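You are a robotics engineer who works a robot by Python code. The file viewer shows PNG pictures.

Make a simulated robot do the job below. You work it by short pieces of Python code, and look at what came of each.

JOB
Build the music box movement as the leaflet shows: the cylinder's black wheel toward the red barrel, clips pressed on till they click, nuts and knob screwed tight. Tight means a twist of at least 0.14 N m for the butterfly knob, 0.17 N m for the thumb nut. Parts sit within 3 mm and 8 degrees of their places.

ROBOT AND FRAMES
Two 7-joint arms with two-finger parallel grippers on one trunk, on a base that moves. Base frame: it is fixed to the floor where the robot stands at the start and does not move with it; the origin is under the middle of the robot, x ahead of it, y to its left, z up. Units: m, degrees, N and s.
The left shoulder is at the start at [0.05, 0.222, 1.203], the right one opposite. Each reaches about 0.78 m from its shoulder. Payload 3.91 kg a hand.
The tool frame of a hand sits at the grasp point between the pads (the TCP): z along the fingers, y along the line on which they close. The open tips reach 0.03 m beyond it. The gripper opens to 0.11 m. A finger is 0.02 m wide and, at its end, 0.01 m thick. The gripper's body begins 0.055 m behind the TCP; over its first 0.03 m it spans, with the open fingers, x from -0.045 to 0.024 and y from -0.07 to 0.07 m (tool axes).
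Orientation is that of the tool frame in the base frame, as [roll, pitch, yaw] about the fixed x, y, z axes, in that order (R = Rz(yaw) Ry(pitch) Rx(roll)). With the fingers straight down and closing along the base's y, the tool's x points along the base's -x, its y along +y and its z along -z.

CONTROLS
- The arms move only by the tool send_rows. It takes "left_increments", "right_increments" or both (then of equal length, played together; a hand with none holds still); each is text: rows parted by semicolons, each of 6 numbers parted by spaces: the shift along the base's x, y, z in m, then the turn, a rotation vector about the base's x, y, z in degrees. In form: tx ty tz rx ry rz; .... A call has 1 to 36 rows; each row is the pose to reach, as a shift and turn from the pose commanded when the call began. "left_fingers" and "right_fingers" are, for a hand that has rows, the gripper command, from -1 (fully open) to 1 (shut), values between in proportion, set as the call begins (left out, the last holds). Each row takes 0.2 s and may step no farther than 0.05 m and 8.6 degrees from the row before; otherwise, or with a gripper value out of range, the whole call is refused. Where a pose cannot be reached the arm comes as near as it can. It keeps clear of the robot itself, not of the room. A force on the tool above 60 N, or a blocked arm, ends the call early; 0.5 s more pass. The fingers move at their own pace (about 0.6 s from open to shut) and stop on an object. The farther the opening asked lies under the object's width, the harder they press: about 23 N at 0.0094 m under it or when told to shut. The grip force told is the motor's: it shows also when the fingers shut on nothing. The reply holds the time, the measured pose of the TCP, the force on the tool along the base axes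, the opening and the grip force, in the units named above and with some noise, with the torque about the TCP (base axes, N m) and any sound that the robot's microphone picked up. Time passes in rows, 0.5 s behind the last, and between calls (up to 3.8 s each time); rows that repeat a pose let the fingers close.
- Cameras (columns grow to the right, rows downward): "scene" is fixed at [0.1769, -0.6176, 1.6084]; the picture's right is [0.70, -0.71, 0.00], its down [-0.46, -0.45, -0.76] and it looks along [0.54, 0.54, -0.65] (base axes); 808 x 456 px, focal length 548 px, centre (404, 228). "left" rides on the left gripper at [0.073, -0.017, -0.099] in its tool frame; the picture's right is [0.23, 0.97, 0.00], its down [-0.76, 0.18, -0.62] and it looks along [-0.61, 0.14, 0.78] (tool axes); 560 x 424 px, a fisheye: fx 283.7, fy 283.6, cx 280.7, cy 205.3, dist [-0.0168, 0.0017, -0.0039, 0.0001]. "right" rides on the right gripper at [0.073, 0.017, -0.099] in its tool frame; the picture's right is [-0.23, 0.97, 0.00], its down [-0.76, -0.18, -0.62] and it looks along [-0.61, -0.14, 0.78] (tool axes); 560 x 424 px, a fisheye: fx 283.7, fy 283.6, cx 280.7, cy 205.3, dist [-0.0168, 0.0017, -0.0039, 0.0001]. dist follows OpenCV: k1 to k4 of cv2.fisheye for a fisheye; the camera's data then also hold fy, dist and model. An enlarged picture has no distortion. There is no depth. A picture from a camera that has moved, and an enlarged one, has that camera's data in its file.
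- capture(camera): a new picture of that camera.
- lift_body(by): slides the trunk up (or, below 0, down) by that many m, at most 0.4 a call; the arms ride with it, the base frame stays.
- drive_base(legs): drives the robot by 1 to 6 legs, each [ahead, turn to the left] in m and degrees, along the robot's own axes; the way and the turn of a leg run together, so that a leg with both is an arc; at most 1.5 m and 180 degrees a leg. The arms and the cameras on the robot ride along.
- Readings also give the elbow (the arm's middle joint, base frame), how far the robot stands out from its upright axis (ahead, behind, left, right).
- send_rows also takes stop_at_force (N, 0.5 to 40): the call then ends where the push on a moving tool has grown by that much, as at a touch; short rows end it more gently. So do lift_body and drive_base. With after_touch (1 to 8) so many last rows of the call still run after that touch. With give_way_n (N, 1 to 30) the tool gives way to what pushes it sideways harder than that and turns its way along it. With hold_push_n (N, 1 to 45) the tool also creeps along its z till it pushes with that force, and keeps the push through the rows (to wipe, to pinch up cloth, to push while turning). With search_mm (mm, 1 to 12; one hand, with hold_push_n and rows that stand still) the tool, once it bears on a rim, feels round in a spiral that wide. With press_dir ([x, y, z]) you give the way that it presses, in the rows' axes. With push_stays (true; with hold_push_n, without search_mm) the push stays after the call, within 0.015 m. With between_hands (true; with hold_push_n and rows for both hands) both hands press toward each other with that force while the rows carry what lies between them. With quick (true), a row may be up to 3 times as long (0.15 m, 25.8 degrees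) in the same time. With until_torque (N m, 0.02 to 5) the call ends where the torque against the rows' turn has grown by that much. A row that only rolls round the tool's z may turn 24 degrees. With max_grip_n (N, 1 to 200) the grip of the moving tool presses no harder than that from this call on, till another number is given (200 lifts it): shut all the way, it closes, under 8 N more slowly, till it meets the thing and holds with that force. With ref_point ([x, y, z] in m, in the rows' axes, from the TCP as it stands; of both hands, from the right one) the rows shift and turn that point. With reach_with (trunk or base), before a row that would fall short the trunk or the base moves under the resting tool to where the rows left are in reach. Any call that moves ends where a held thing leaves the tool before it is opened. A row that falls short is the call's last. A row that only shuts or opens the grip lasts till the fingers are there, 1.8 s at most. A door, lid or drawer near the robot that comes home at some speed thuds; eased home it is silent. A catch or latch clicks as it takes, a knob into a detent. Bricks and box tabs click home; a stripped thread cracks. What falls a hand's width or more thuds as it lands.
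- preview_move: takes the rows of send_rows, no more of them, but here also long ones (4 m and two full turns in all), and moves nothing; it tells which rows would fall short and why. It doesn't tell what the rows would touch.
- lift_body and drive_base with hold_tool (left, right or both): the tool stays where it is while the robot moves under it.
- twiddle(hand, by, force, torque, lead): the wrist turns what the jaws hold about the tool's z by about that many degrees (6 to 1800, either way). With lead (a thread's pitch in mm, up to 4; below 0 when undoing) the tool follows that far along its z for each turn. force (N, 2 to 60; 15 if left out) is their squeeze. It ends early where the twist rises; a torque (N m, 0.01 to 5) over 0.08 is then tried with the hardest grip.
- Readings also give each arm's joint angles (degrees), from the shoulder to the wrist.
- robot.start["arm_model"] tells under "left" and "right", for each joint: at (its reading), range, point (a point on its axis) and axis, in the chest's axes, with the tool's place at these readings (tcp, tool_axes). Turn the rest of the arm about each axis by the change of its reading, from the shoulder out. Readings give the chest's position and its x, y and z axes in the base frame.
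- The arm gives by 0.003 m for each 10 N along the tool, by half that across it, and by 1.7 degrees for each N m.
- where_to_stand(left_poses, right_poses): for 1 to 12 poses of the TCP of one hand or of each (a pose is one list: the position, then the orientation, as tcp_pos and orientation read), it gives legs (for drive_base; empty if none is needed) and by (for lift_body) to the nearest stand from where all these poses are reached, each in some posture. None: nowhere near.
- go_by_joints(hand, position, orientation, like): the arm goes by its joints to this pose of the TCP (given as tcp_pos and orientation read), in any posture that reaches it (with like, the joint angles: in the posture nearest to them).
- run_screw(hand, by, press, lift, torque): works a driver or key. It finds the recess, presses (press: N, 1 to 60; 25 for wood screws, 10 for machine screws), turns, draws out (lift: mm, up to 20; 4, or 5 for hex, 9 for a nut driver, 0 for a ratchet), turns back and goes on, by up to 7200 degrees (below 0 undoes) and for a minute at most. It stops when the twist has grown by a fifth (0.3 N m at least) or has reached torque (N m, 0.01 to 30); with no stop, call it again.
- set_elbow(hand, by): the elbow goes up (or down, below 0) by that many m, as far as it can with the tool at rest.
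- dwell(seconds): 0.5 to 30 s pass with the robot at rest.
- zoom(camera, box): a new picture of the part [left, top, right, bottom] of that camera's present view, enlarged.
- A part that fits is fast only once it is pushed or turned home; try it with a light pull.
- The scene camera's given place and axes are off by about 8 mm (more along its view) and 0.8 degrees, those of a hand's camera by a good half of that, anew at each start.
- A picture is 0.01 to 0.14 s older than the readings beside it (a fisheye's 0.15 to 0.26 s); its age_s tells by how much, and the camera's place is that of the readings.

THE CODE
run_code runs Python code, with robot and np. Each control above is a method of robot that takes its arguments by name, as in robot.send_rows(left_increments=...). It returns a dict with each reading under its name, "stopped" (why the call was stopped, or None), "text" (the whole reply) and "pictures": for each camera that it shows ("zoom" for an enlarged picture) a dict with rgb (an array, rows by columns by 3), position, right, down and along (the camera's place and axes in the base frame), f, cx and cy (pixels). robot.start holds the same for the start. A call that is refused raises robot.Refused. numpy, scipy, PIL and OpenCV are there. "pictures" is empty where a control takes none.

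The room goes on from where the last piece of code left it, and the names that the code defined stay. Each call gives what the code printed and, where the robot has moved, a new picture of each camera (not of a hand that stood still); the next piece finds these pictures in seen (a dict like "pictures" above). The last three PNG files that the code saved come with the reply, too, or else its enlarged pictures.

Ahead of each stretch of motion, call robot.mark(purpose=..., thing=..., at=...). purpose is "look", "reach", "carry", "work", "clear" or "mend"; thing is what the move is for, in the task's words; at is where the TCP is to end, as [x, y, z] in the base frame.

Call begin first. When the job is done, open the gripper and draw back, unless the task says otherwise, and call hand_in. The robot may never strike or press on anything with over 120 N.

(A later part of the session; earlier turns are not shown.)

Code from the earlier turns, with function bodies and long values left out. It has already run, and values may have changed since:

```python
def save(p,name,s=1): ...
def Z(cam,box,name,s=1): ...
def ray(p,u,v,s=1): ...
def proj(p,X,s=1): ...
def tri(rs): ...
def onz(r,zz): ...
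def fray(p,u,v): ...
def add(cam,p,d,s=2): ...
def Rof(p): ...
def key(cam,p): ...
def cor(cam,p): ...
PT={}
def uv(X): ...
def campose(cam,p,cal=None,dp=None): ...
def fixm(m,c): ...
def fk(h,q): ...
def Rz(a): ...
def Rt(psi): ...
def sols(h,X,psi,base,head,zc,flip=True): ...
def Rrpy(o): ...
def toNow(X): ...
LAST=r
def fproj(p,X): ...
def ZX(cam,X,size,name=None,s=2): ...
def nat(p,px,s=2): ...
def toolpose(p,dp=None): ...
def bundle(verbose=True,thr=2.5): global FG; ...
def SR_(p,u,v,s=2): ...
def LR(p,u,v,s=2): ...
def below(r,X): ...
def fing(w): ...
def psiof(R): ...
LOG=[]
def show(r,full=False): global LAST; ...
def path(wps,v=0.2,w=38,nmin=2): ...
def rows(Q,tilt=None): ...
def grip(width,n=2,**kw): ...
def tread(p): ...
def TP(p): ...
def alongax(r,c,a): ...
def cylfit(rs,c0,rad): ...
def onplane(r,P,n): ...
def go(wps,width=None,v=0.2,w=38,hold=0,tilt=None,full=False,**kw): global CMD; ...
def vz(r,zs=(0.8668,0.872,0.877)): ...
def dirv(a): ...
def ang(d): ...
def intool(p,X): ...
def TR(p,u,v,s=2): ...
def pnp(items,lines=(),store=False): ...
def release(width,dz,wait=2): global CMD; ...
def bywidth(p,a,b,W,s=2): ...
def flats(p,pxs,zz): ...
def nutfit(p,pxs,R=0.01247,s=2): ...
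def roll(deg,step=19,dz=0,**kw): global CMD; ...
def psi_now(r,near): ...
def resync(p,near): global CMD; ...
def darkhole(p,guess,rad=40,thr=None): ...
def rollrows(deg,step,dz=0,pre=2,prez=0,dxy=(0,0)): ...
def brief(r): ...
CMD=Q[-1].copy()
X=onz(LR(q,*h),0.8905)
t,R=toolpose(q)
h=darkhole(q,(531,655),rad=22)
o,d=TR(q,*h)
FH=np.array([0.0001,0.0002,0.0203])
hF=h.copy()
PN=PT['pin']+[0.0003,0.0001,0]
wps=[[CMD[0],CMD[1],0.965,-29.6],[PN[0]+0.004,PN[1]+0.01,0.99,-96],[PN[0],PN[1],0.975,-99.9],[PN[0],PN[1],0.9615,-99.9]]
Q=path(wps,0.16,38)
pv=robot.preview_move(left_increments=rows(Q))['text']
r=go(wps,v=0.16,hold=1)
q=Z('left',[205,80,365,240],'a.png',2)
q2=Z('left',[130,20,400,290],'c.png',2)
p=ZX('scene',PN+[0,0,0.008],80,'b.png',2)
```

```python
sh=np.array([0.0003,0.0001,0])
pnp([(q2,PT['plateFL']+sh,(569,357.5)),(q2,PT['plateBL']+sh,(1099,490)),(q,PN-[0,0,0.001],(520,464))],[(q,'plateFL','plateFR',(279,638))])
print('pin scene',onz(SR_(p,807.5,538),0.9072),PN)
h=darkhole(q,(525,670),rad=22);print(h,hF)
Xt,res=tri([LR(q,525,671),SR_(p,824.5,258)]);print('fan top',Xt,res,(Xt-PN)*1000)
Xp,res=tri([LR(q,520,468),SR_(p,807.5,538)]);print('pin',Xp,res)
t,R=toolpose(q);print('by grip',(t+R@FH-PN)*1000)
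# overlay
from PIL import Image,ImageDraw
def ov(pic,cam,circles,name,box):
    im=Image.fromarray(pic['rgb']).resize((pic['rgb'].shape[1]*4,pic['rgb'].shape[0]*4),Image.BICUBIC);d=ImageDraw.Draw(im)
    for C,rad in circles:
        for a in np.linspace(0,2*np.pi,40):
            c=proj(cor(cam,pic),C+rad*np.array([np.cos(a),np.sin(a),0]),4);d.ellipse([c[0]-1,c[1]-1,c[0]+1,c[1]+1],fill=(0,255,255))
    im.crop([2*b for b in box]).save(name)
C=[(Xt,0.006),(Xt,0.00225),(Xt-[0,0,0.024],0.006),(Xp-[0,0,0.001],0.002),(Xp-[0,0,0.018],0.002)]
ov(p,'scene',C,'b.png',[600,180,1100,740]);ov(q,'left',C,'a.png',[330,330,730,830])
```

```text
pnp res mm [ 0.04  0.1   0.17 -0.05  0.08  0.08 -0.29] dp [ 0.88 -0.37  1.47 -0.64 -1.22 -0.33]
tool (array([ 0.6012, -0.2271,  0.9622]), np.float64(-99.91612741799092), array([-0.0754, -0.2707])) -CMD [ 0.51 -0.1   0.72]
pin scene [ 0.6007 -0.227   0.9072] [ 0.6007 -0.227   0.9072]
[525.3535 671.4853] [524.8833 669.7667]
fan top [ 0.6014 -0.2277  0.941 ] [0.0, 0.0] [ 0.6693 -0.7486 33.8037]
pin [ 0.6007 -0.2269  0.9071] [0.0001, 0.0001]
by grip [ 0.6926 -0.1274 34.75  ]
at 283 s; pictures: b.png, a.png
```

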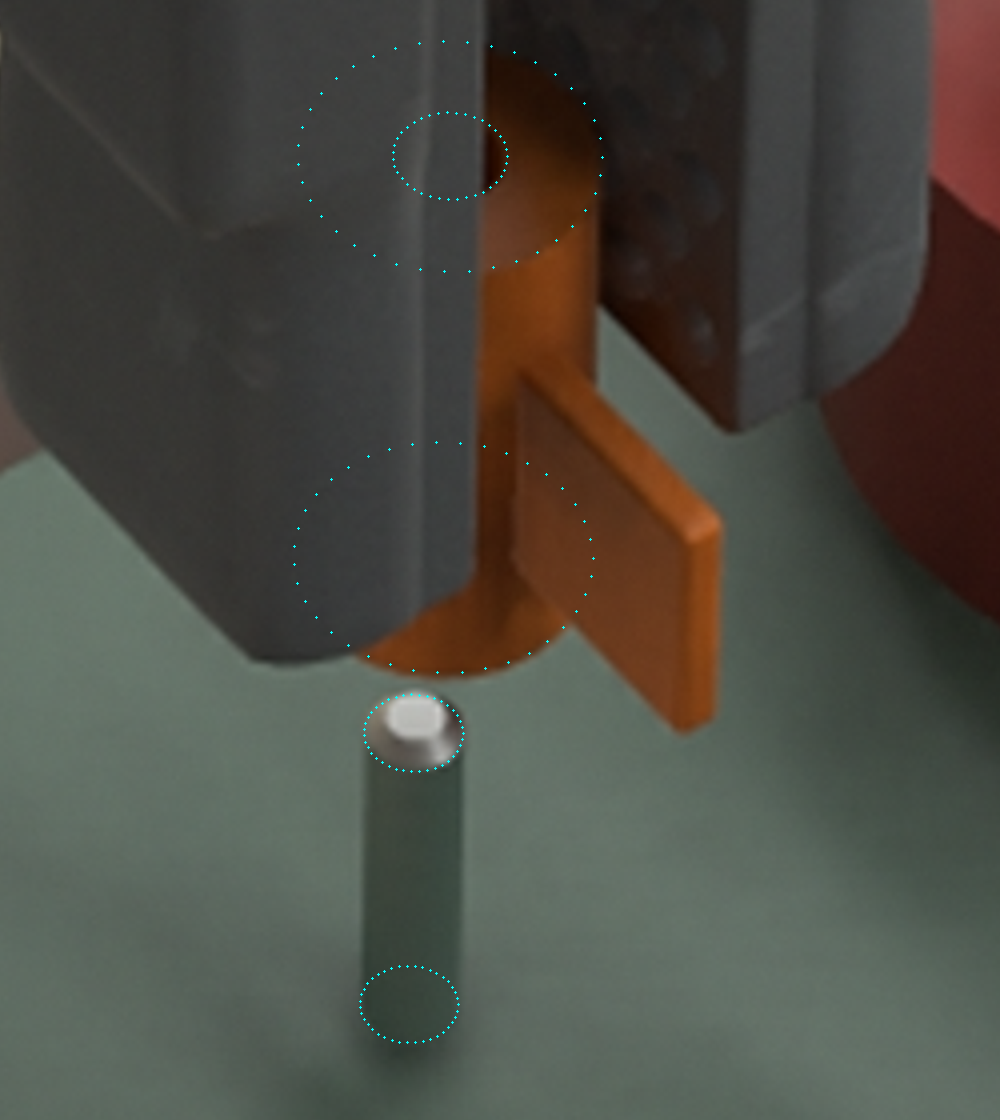

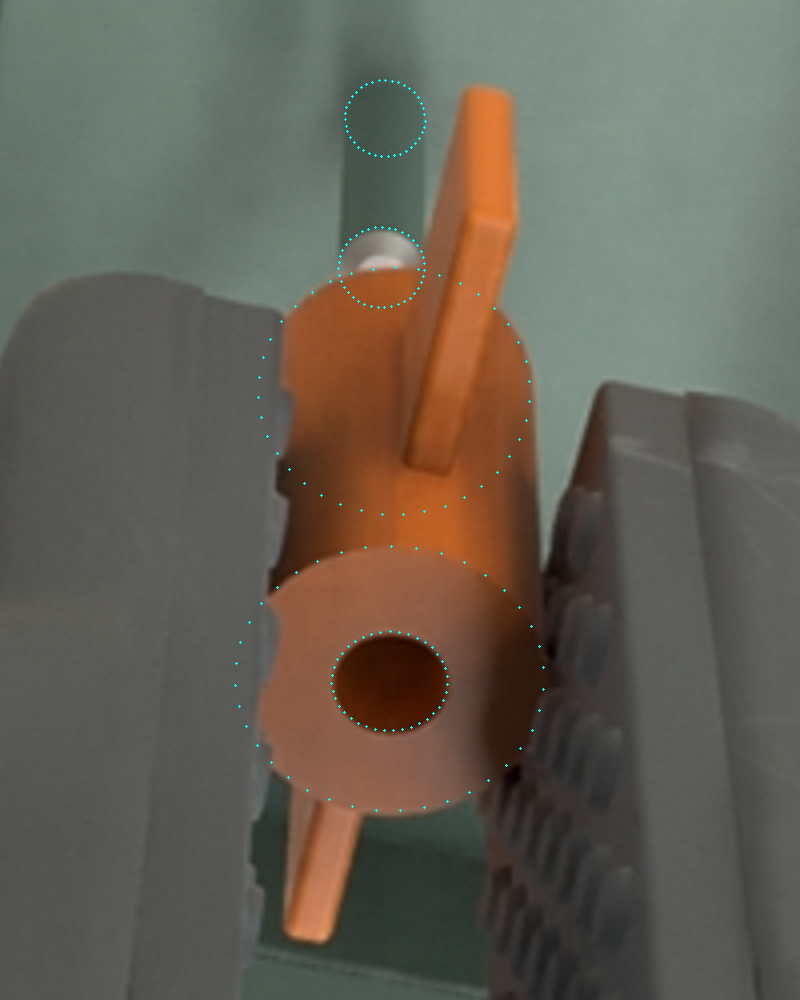

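```python
c=CMD+[-0.00065,0.0006,0,0]
robot.mark(purpose='carry',thing='orange fan',at=[float(c[0]),float(c[1]),0.9335])
r=go([c+[0,0,-0.002,0],c+[0,0,-0.006,0],c+[0,0,-0.029,0]],v=0.014,stop_at_force=4,full=True);print(CMD)
q=Z('left',[205,80,365,240],'a.png',2)
p=ZX('scene',PN+[0,0,0.008],80,'b.png',2)
```

```text
time_s: 286.1
left_tcp_pos: [0.6003, -0.2263, 0.9349]
left_orientation: [-179.9, 0.2, 80.3]
left_contact_force: [-0.9, -0.8, 2.3]
left_torque: [0.0, 0.02, -0.01]
left_width: 0.0111
left_grasp_force: 13.2
left_joint angles: [23.2, 74.8, -36.2, 133.8, 71.6, -90.9, -0.7]
left_elbow: [0.6269, 0.0616, 1.1258]
left joints allow a turn about the tool's z of: [170.0, -180.0]
robot x, y, heading: [0.1864, -0.2047, -47.9]
[  0.6001  -0.2264   0.9325 -99.9   ]
at 286 s; pictures: scene, left, a.png, b.png
```

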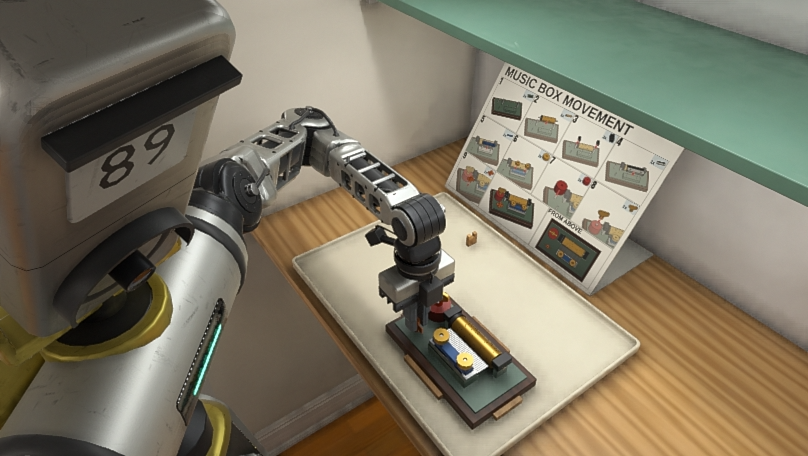

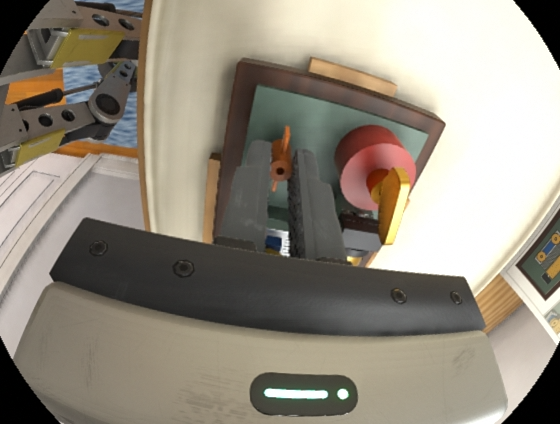

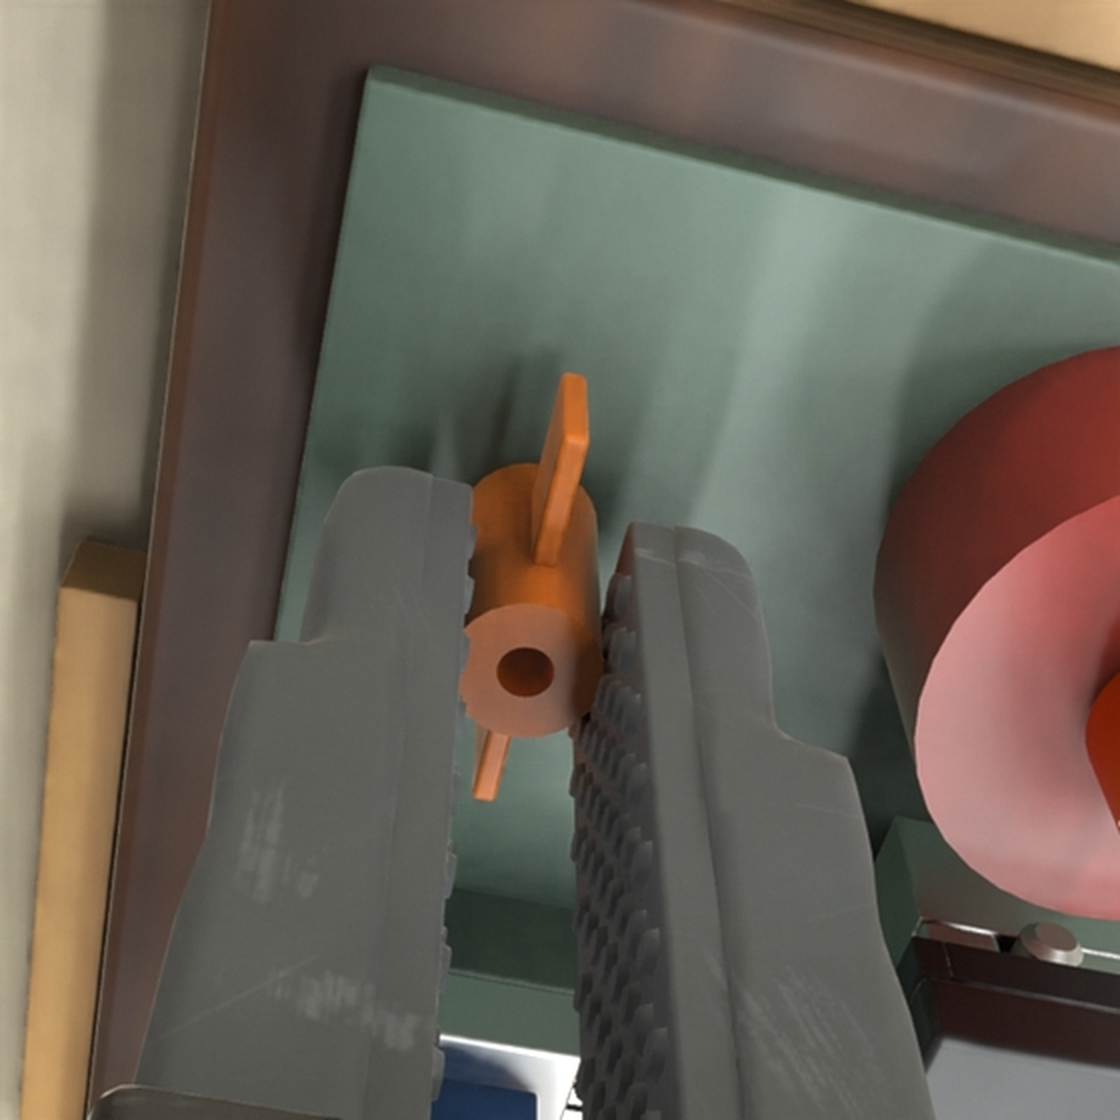

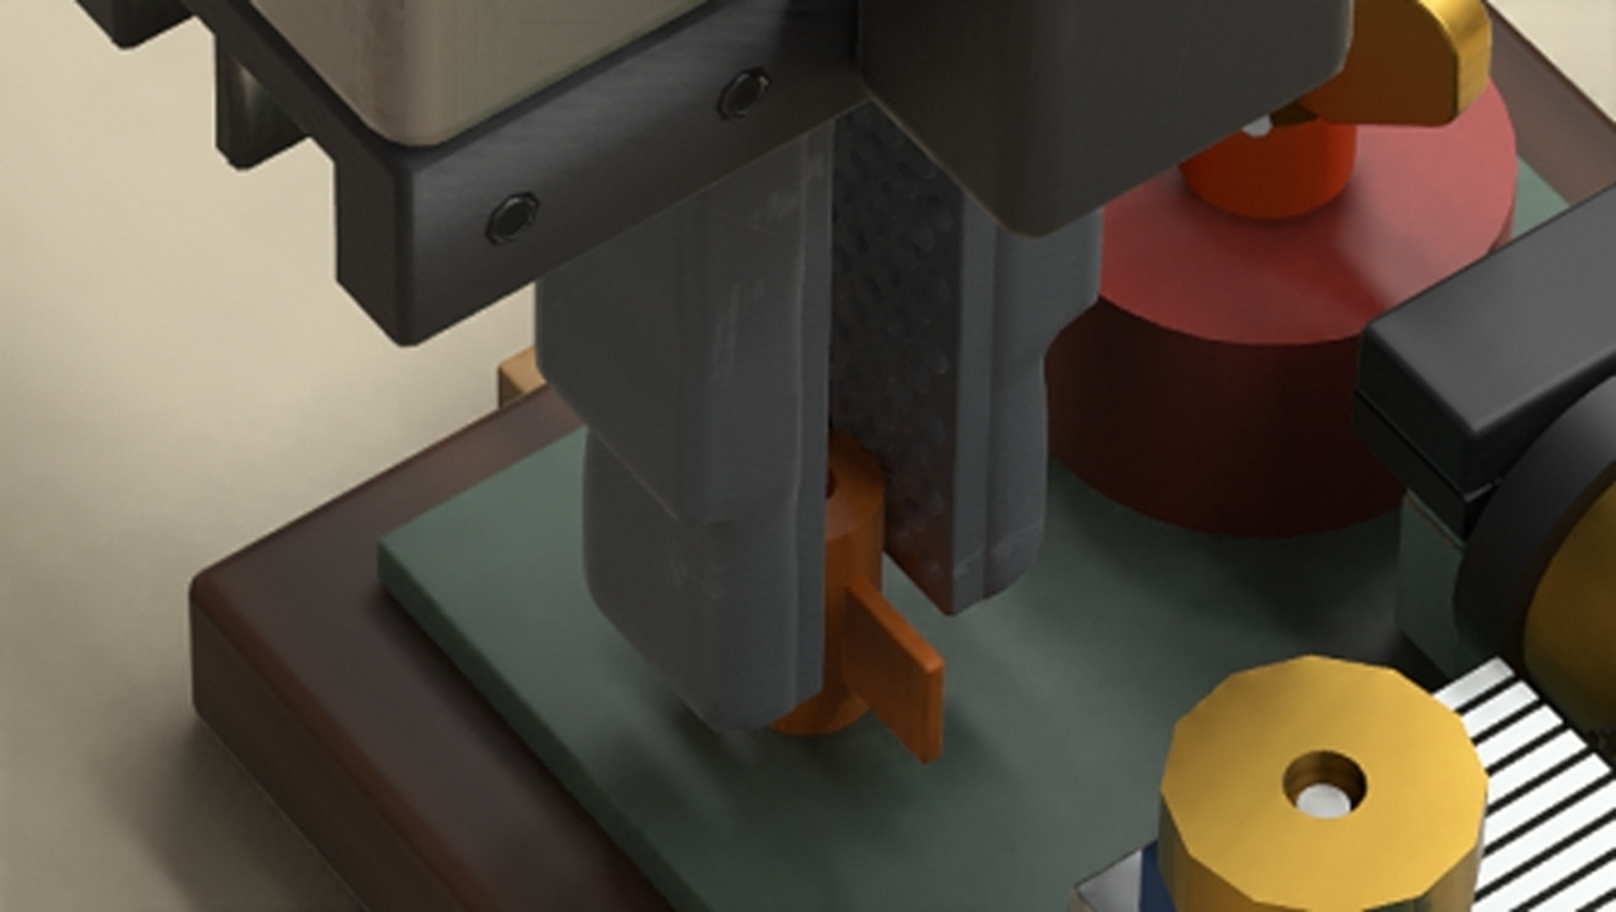

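```python
robot.mark(purpose='work',thing='orange fan',at=[float(CMD[0]),float(CMD[1]),0.933])
r=go([CMD+[0,0,-0.002,0]],v=0.01,hold=1,stop_at_force=7,full=True);print(CMD)
q=Z('left',[205,80,365,240],'a.png',2)
p=ZX('scene',PN+[0,0,0.008],80,'b.png',2)
```

```text
time_s: 287.1
left_tcp_pos: [0.6002, -0.2263, 0.9349]
left_orientation: [-179.9, 0.2, 80.3]
left_contact_force: [0.0, -0.2, 4.4]
left_torque: [0.06, 0.0, 0.05]
left_width: 0.0111
left_grasp_force: 13.6
left_joint angles: [23.2, 74.7, -36.3, 133.8, 71.5, -90.9, -0.7]
left_elbow: [0.6272, 0.0629, 1.1235]
left joints allow a turn about the tool's z of: [170.0, -180.0]
robot x, y, heading: [0.1864, -0.2047, -47.9]
[  0.6001  -0.2264   0.9305 -99.9   ]
at 287 s; pictures: scene, a.png, b.png
```

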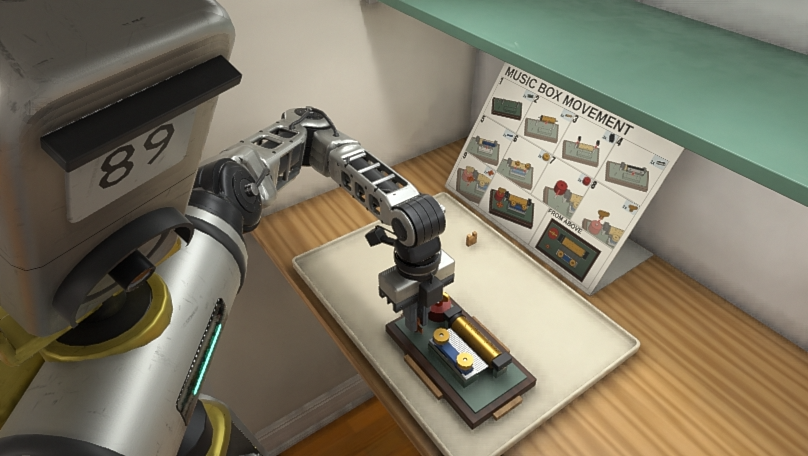

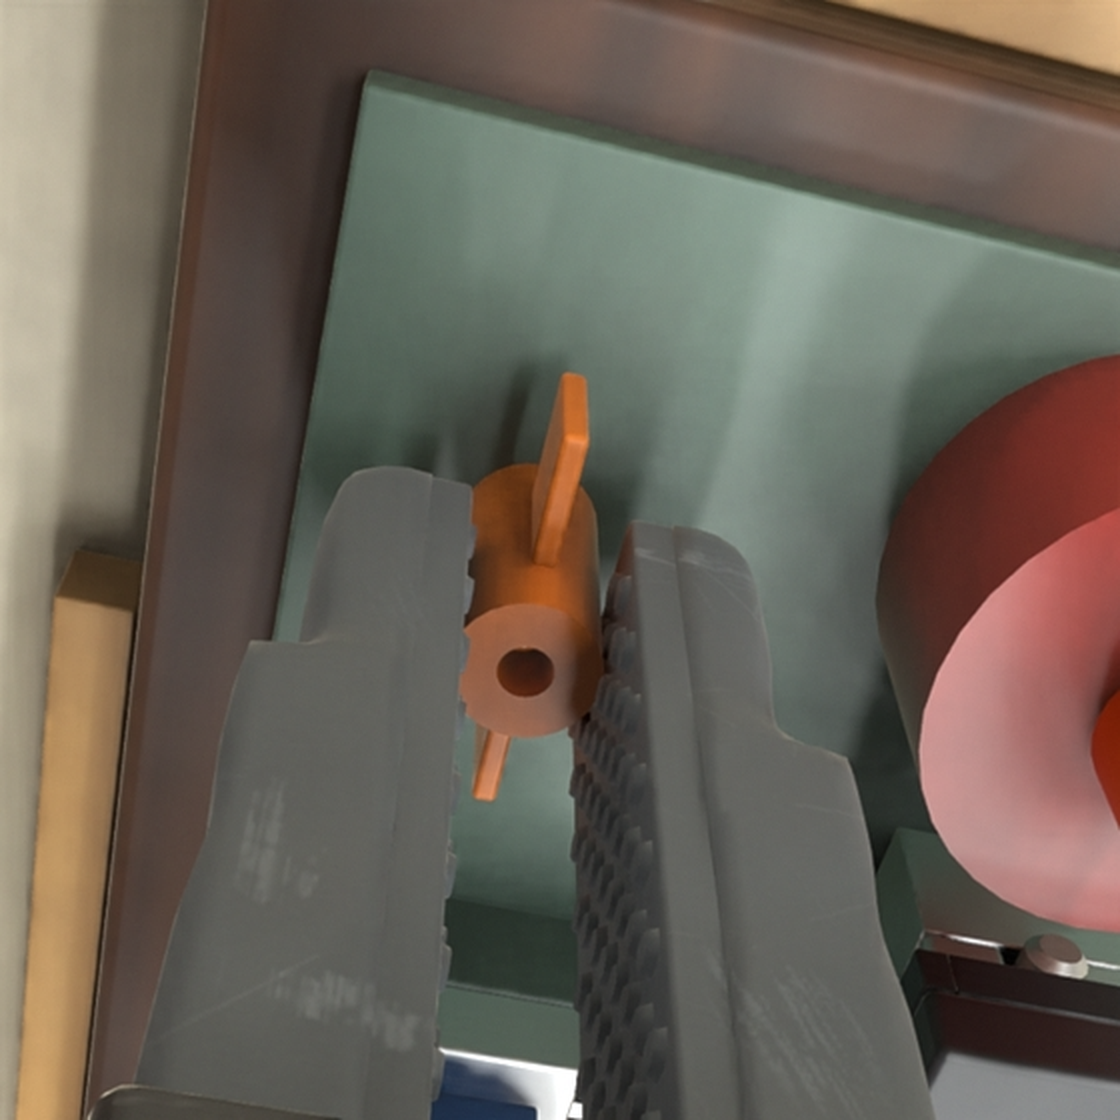

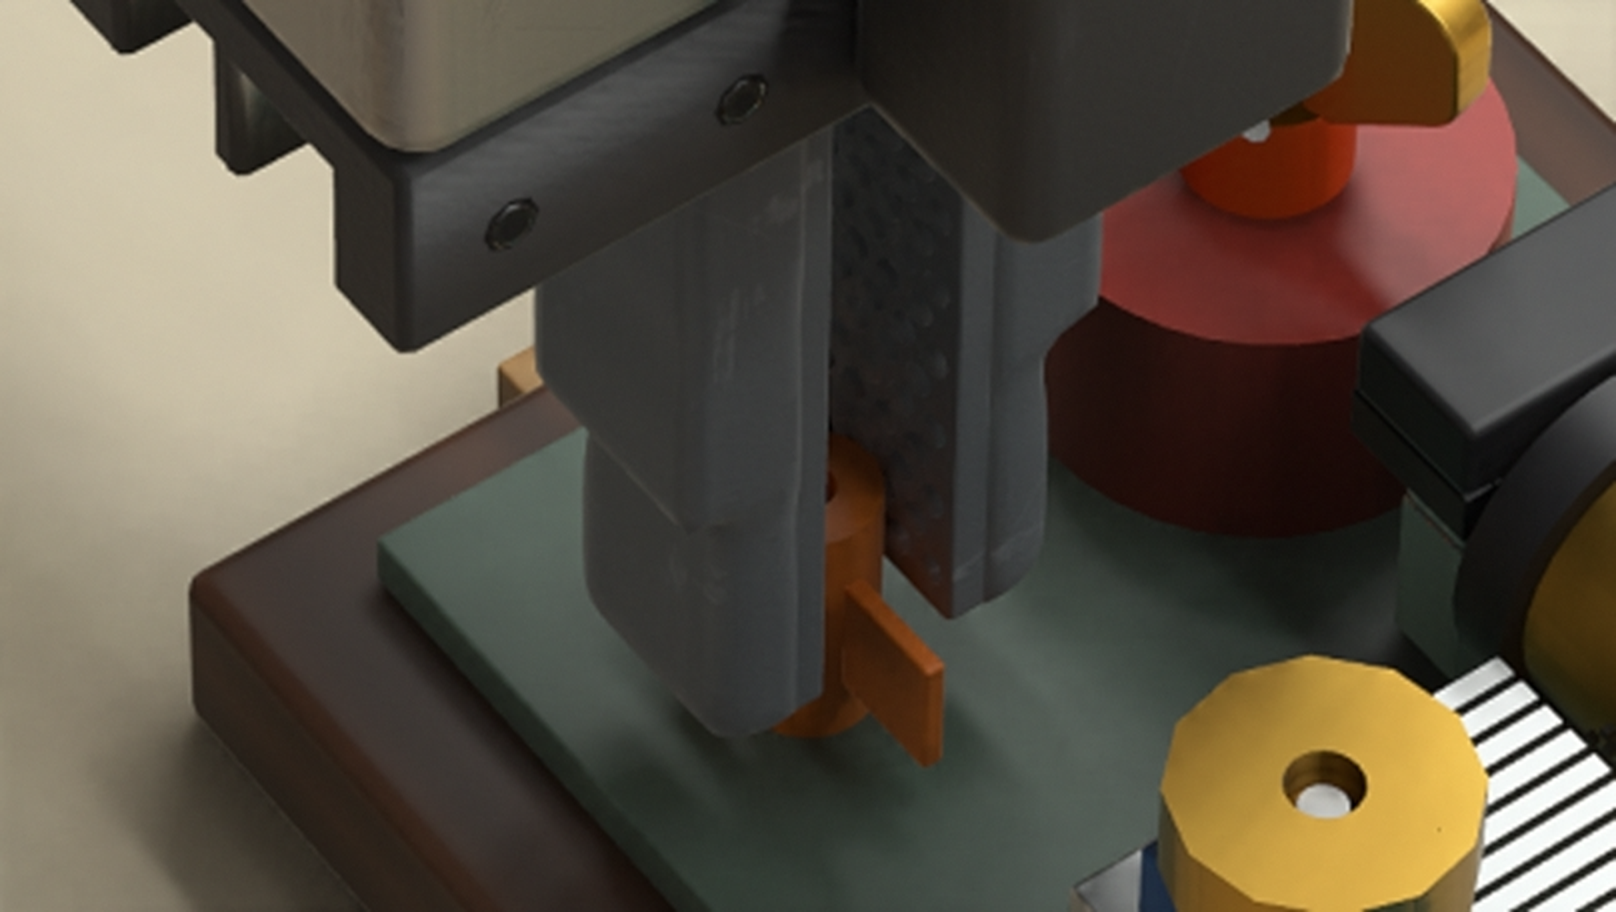

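```python
robot.mark(purpose='clear',thing='orange fan',at=[0.57,-0.15,1.06])
Q=np.vstack([CMD+[0,0,0.001,0],CMD+[0,0,0.002,0],path([CMD+[0,0,0.06,0]],v=0.12)])
r=robot.send_rows(left_increments=rows(Q),left_fingers=fing(0.024),max_grip_n=200);show(r)
assert not r['stopped'];CMD=Q[-1].copy()
q=Z('left',[190,30,410,250],'a.png',2)
wps=[[CMD[0],CMD[1],1.03,CMD[3]],[0.57,-0.15,1.06,CMD[3]]]
pv=robot.preview_move(left_increments=rows(path(wps,0.16)))['text'];print(pv);assert 'every row' in pv
r=go(wps,width=0.11,v=0.16)
p=Z('scene',[375,275,555,435],'b.png',2)
p2=ZX('scene',PN+[0.02,0,0.005],100,'c.png',2)
```

```text
t 288.9 tcp [0.5999, -0.2253, 0.9908] [180.0, 0.2, 80.3] F [0.5, 0.6, -0.1] w 0.0241 g 0.1 stop None ["left joints allow a turn about the tool's z of: [170.0, -170.0]"]
left hand would fall short: row 5, 6 (row 5: joint 4 at its end (1 is at the shoulder); short by 0.021 m and 0.0 degrees; the last pose is in reach with the trunk moved by -0.05 m; with reach_with the robot looks for a place from which the rows are in reach)
Traceback (most recent call last):
  File "code98", line 7, in <module>
    pv=robot.preview_move(left_increments=rows(path(wps,0.16)))['text'];print(pv);assert 'every row' in pv
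                                                                                         ^^^^^^^^^^^^^^^^^
AssertionError
at 289 s; pictures: scene, left, a.png
```

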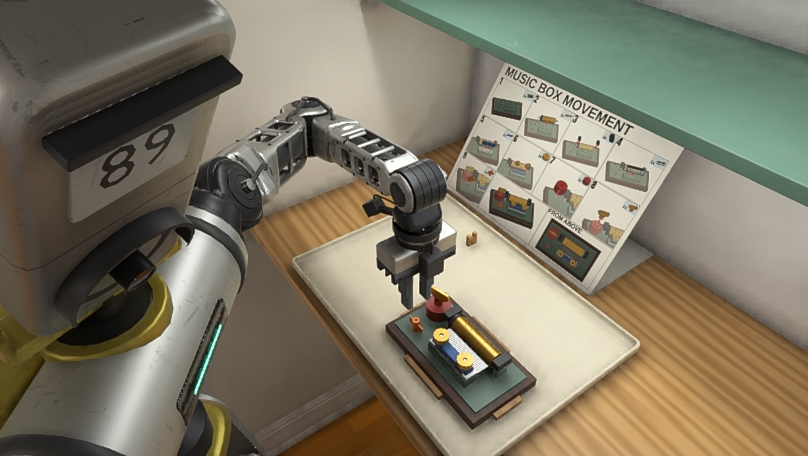

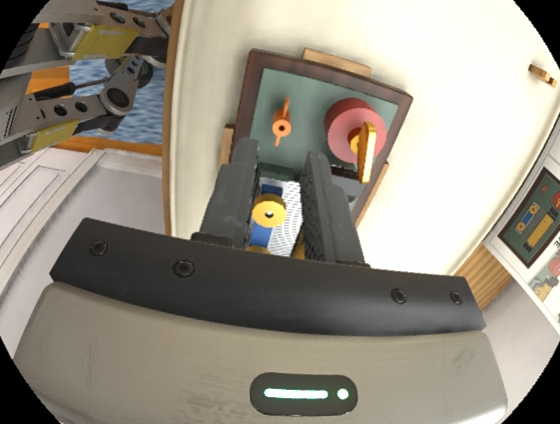

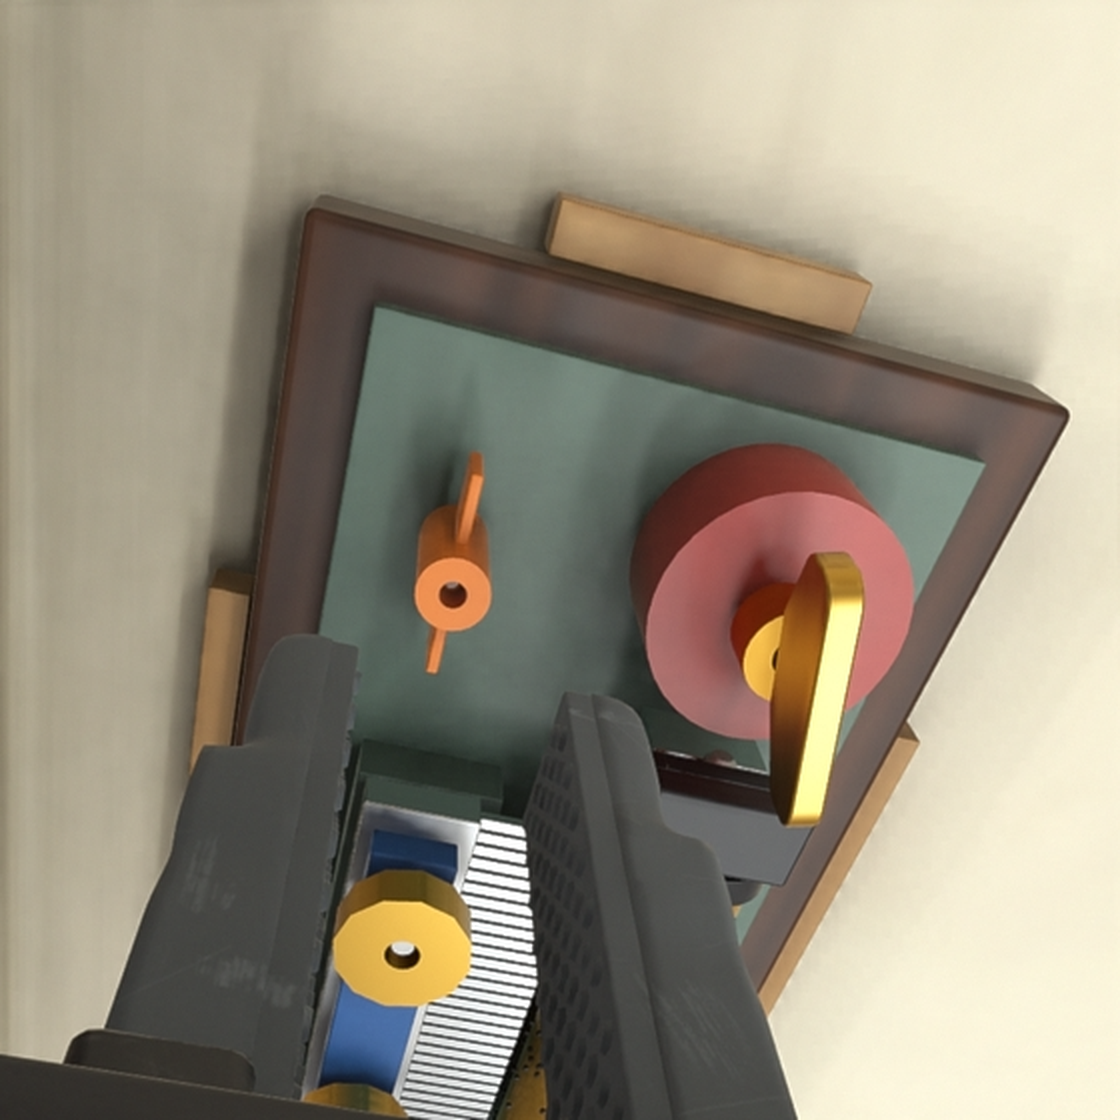

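```python
for tgt in ([0.62,-0.14,1.06],[0.64,-0.14,1.06],[0.66,-0.14,1.06]):
    wps=[[CMD[0],CMD[1],1.03,CMD[3]],tgt+[CMD[3]]]
    pv=robot.preview_move(left_increments=rows(path(wps,0.16)))['text'];print(pv)
    if 'every row' in pv: break
assert 'every row' in pv
robot.mark(purpose='clear',thing='music box movement',at=tgt)
r=go(wps,width=0.11,v=0.16)
p=Z('scene',[365,275,565,435],'a.png',2)
p2=ZX('scene',PN+[0.025,0,0.008],110,'b.png',2)
p3=ZX('scene',np.array([0.615,-0.325,0.915]),150,'c.png',2)
```

```text
every row is in reach
t 290.6 tcp [0.62, -0.1398, 1.0608] [180.0, 0.2, 80.3] F [-0.1, -0.1, 0.7] w 0.1098 g 0.0 stop None ["left joints allow a turn about the tool's z of: [150.0, -210.0]"]
at 291 s; pictures: scene, left, a.png, b.png, c.png
```

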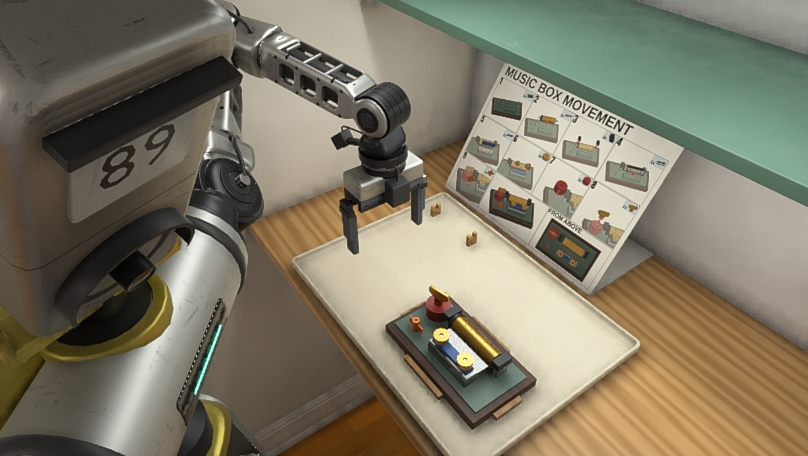

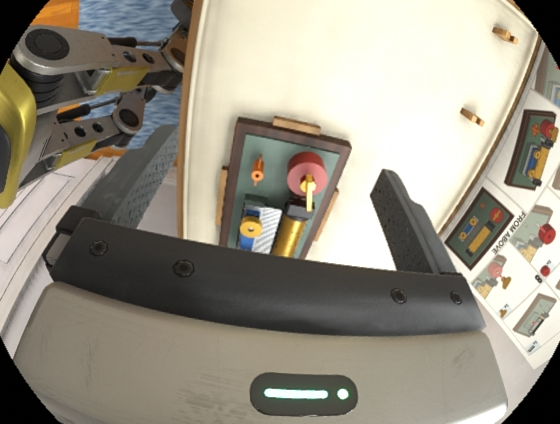

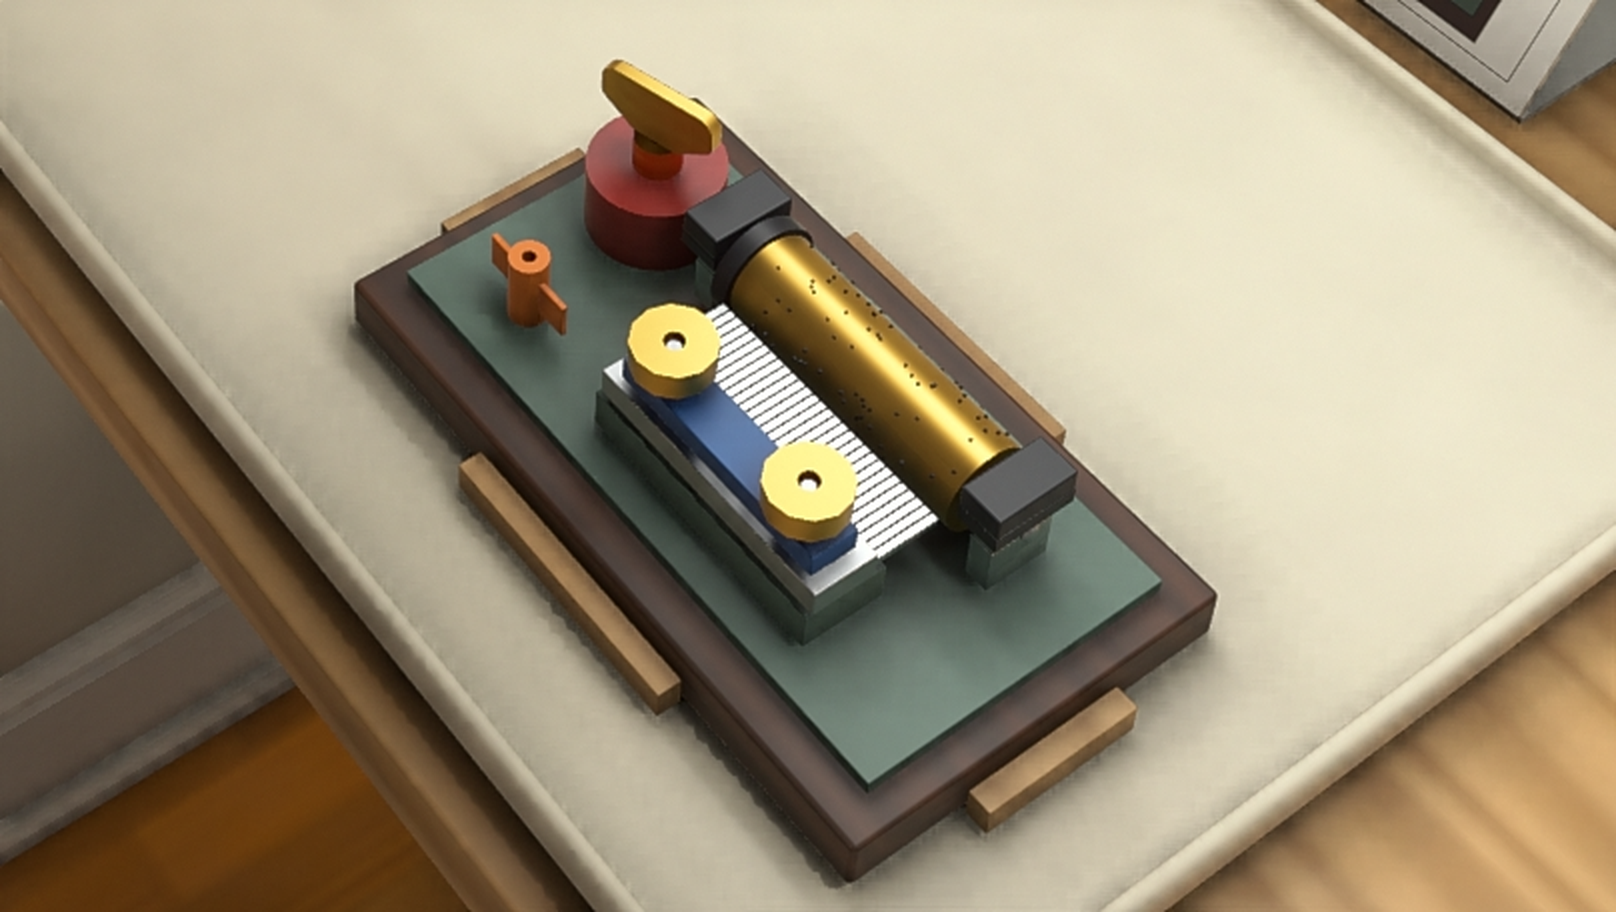

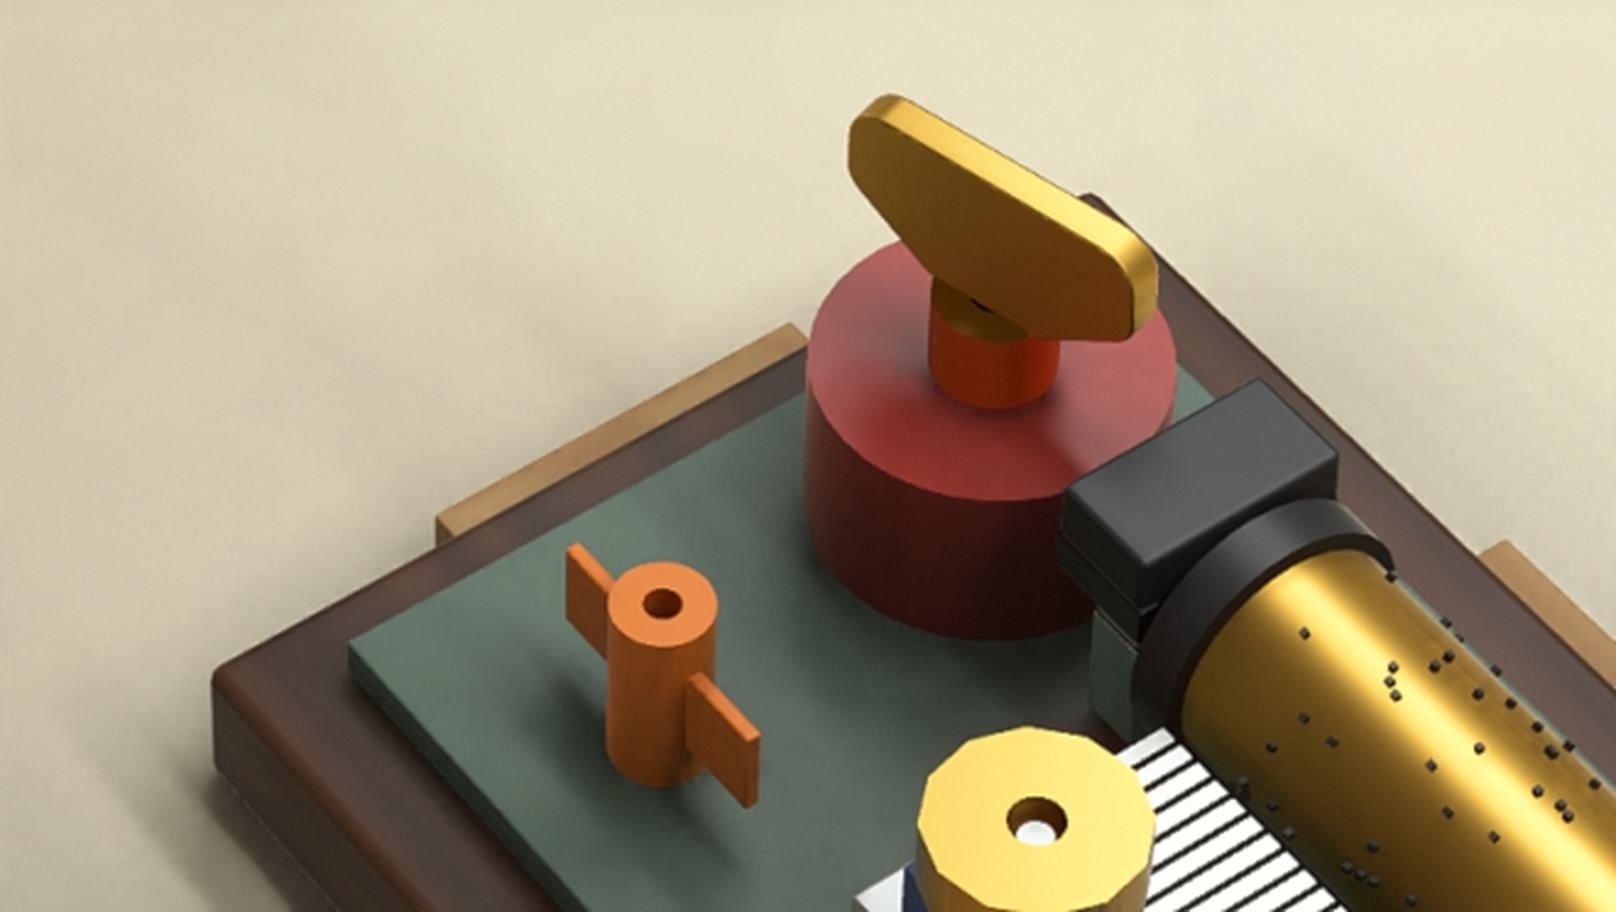

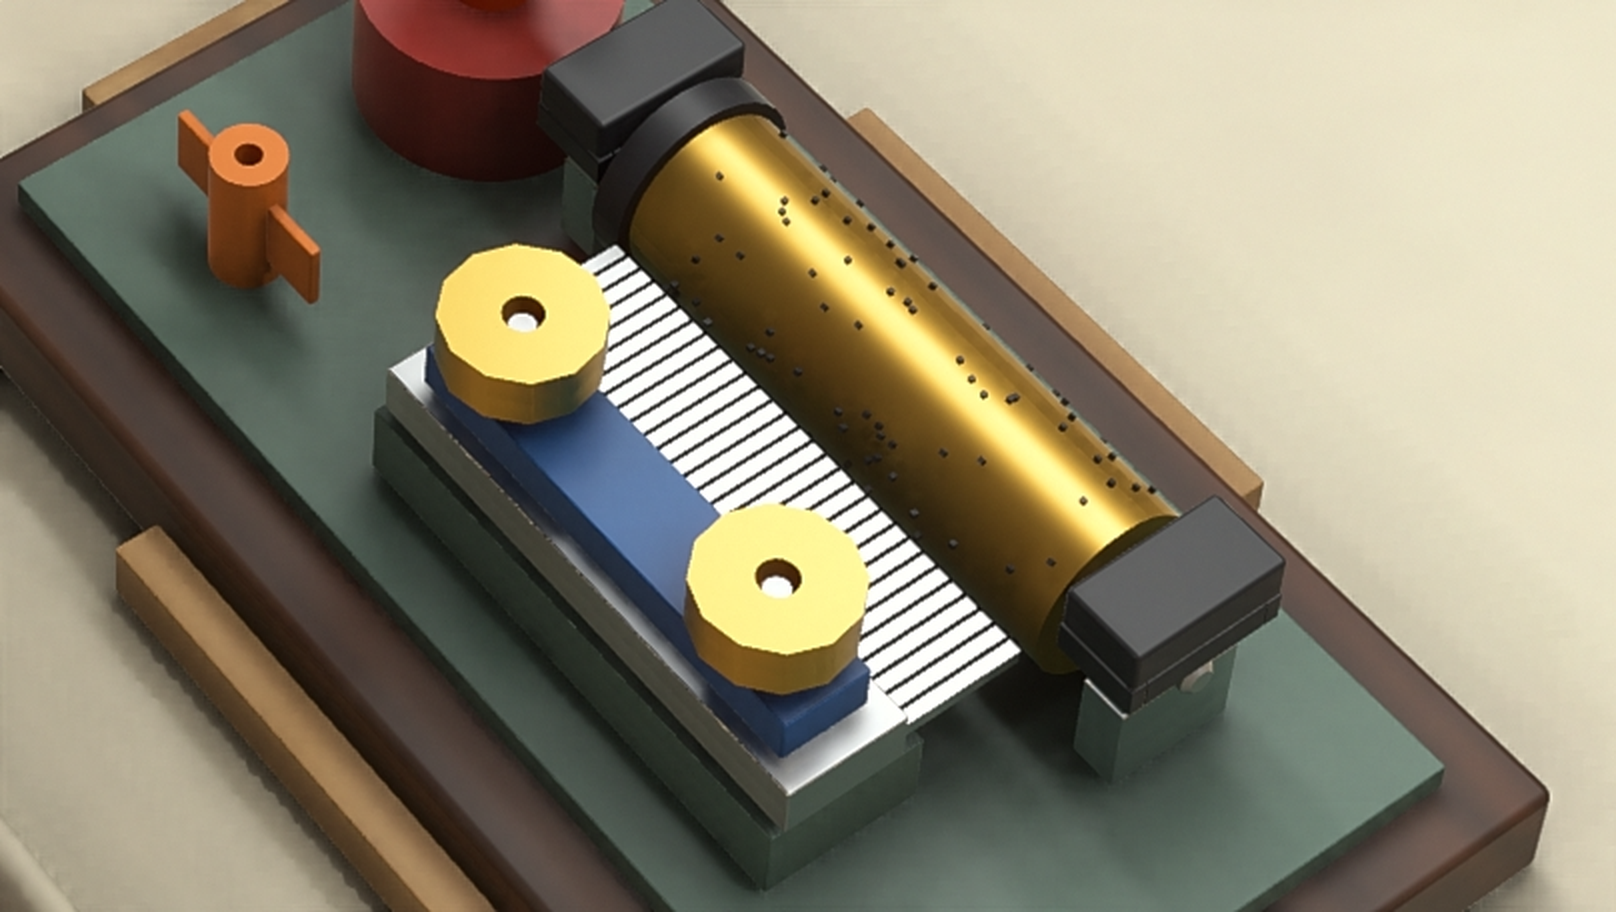

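```python
print('fan top',tri([SR_(p2,662.5,603),(PN,np.array([0,0,1.]))]))
a=onz(SR_(p2,572,547),0.907);b=onz(SR_(p2,755,736),0.907);print('fan wings',np.degrees(np.arctan2(*(b-a)[1::-1])))
pl=Z('scene',[445,60,690,295],'a.png',2)
ql=Z('left',[430,160,550,290],'b.png',2)
qa=Z('left',[205,105,365,265],'c.png',2)
print([ (x['time_s'],l) for x in LOG for l in x['text'].split('\n') if any(w in l.lower() for w in ('sound','heard','crack','thud','click','snap'))])
```

```text
fan top (array([ 0.6008, -0.227 ,  0.9135]), [0.0001, 0.0001])
fan wings -99.11206993305063
[(29.7, 'heard: snap'), (50.5, 'heard: snap')]
at 291 s; pictures: a.png, b.png, c.png
```

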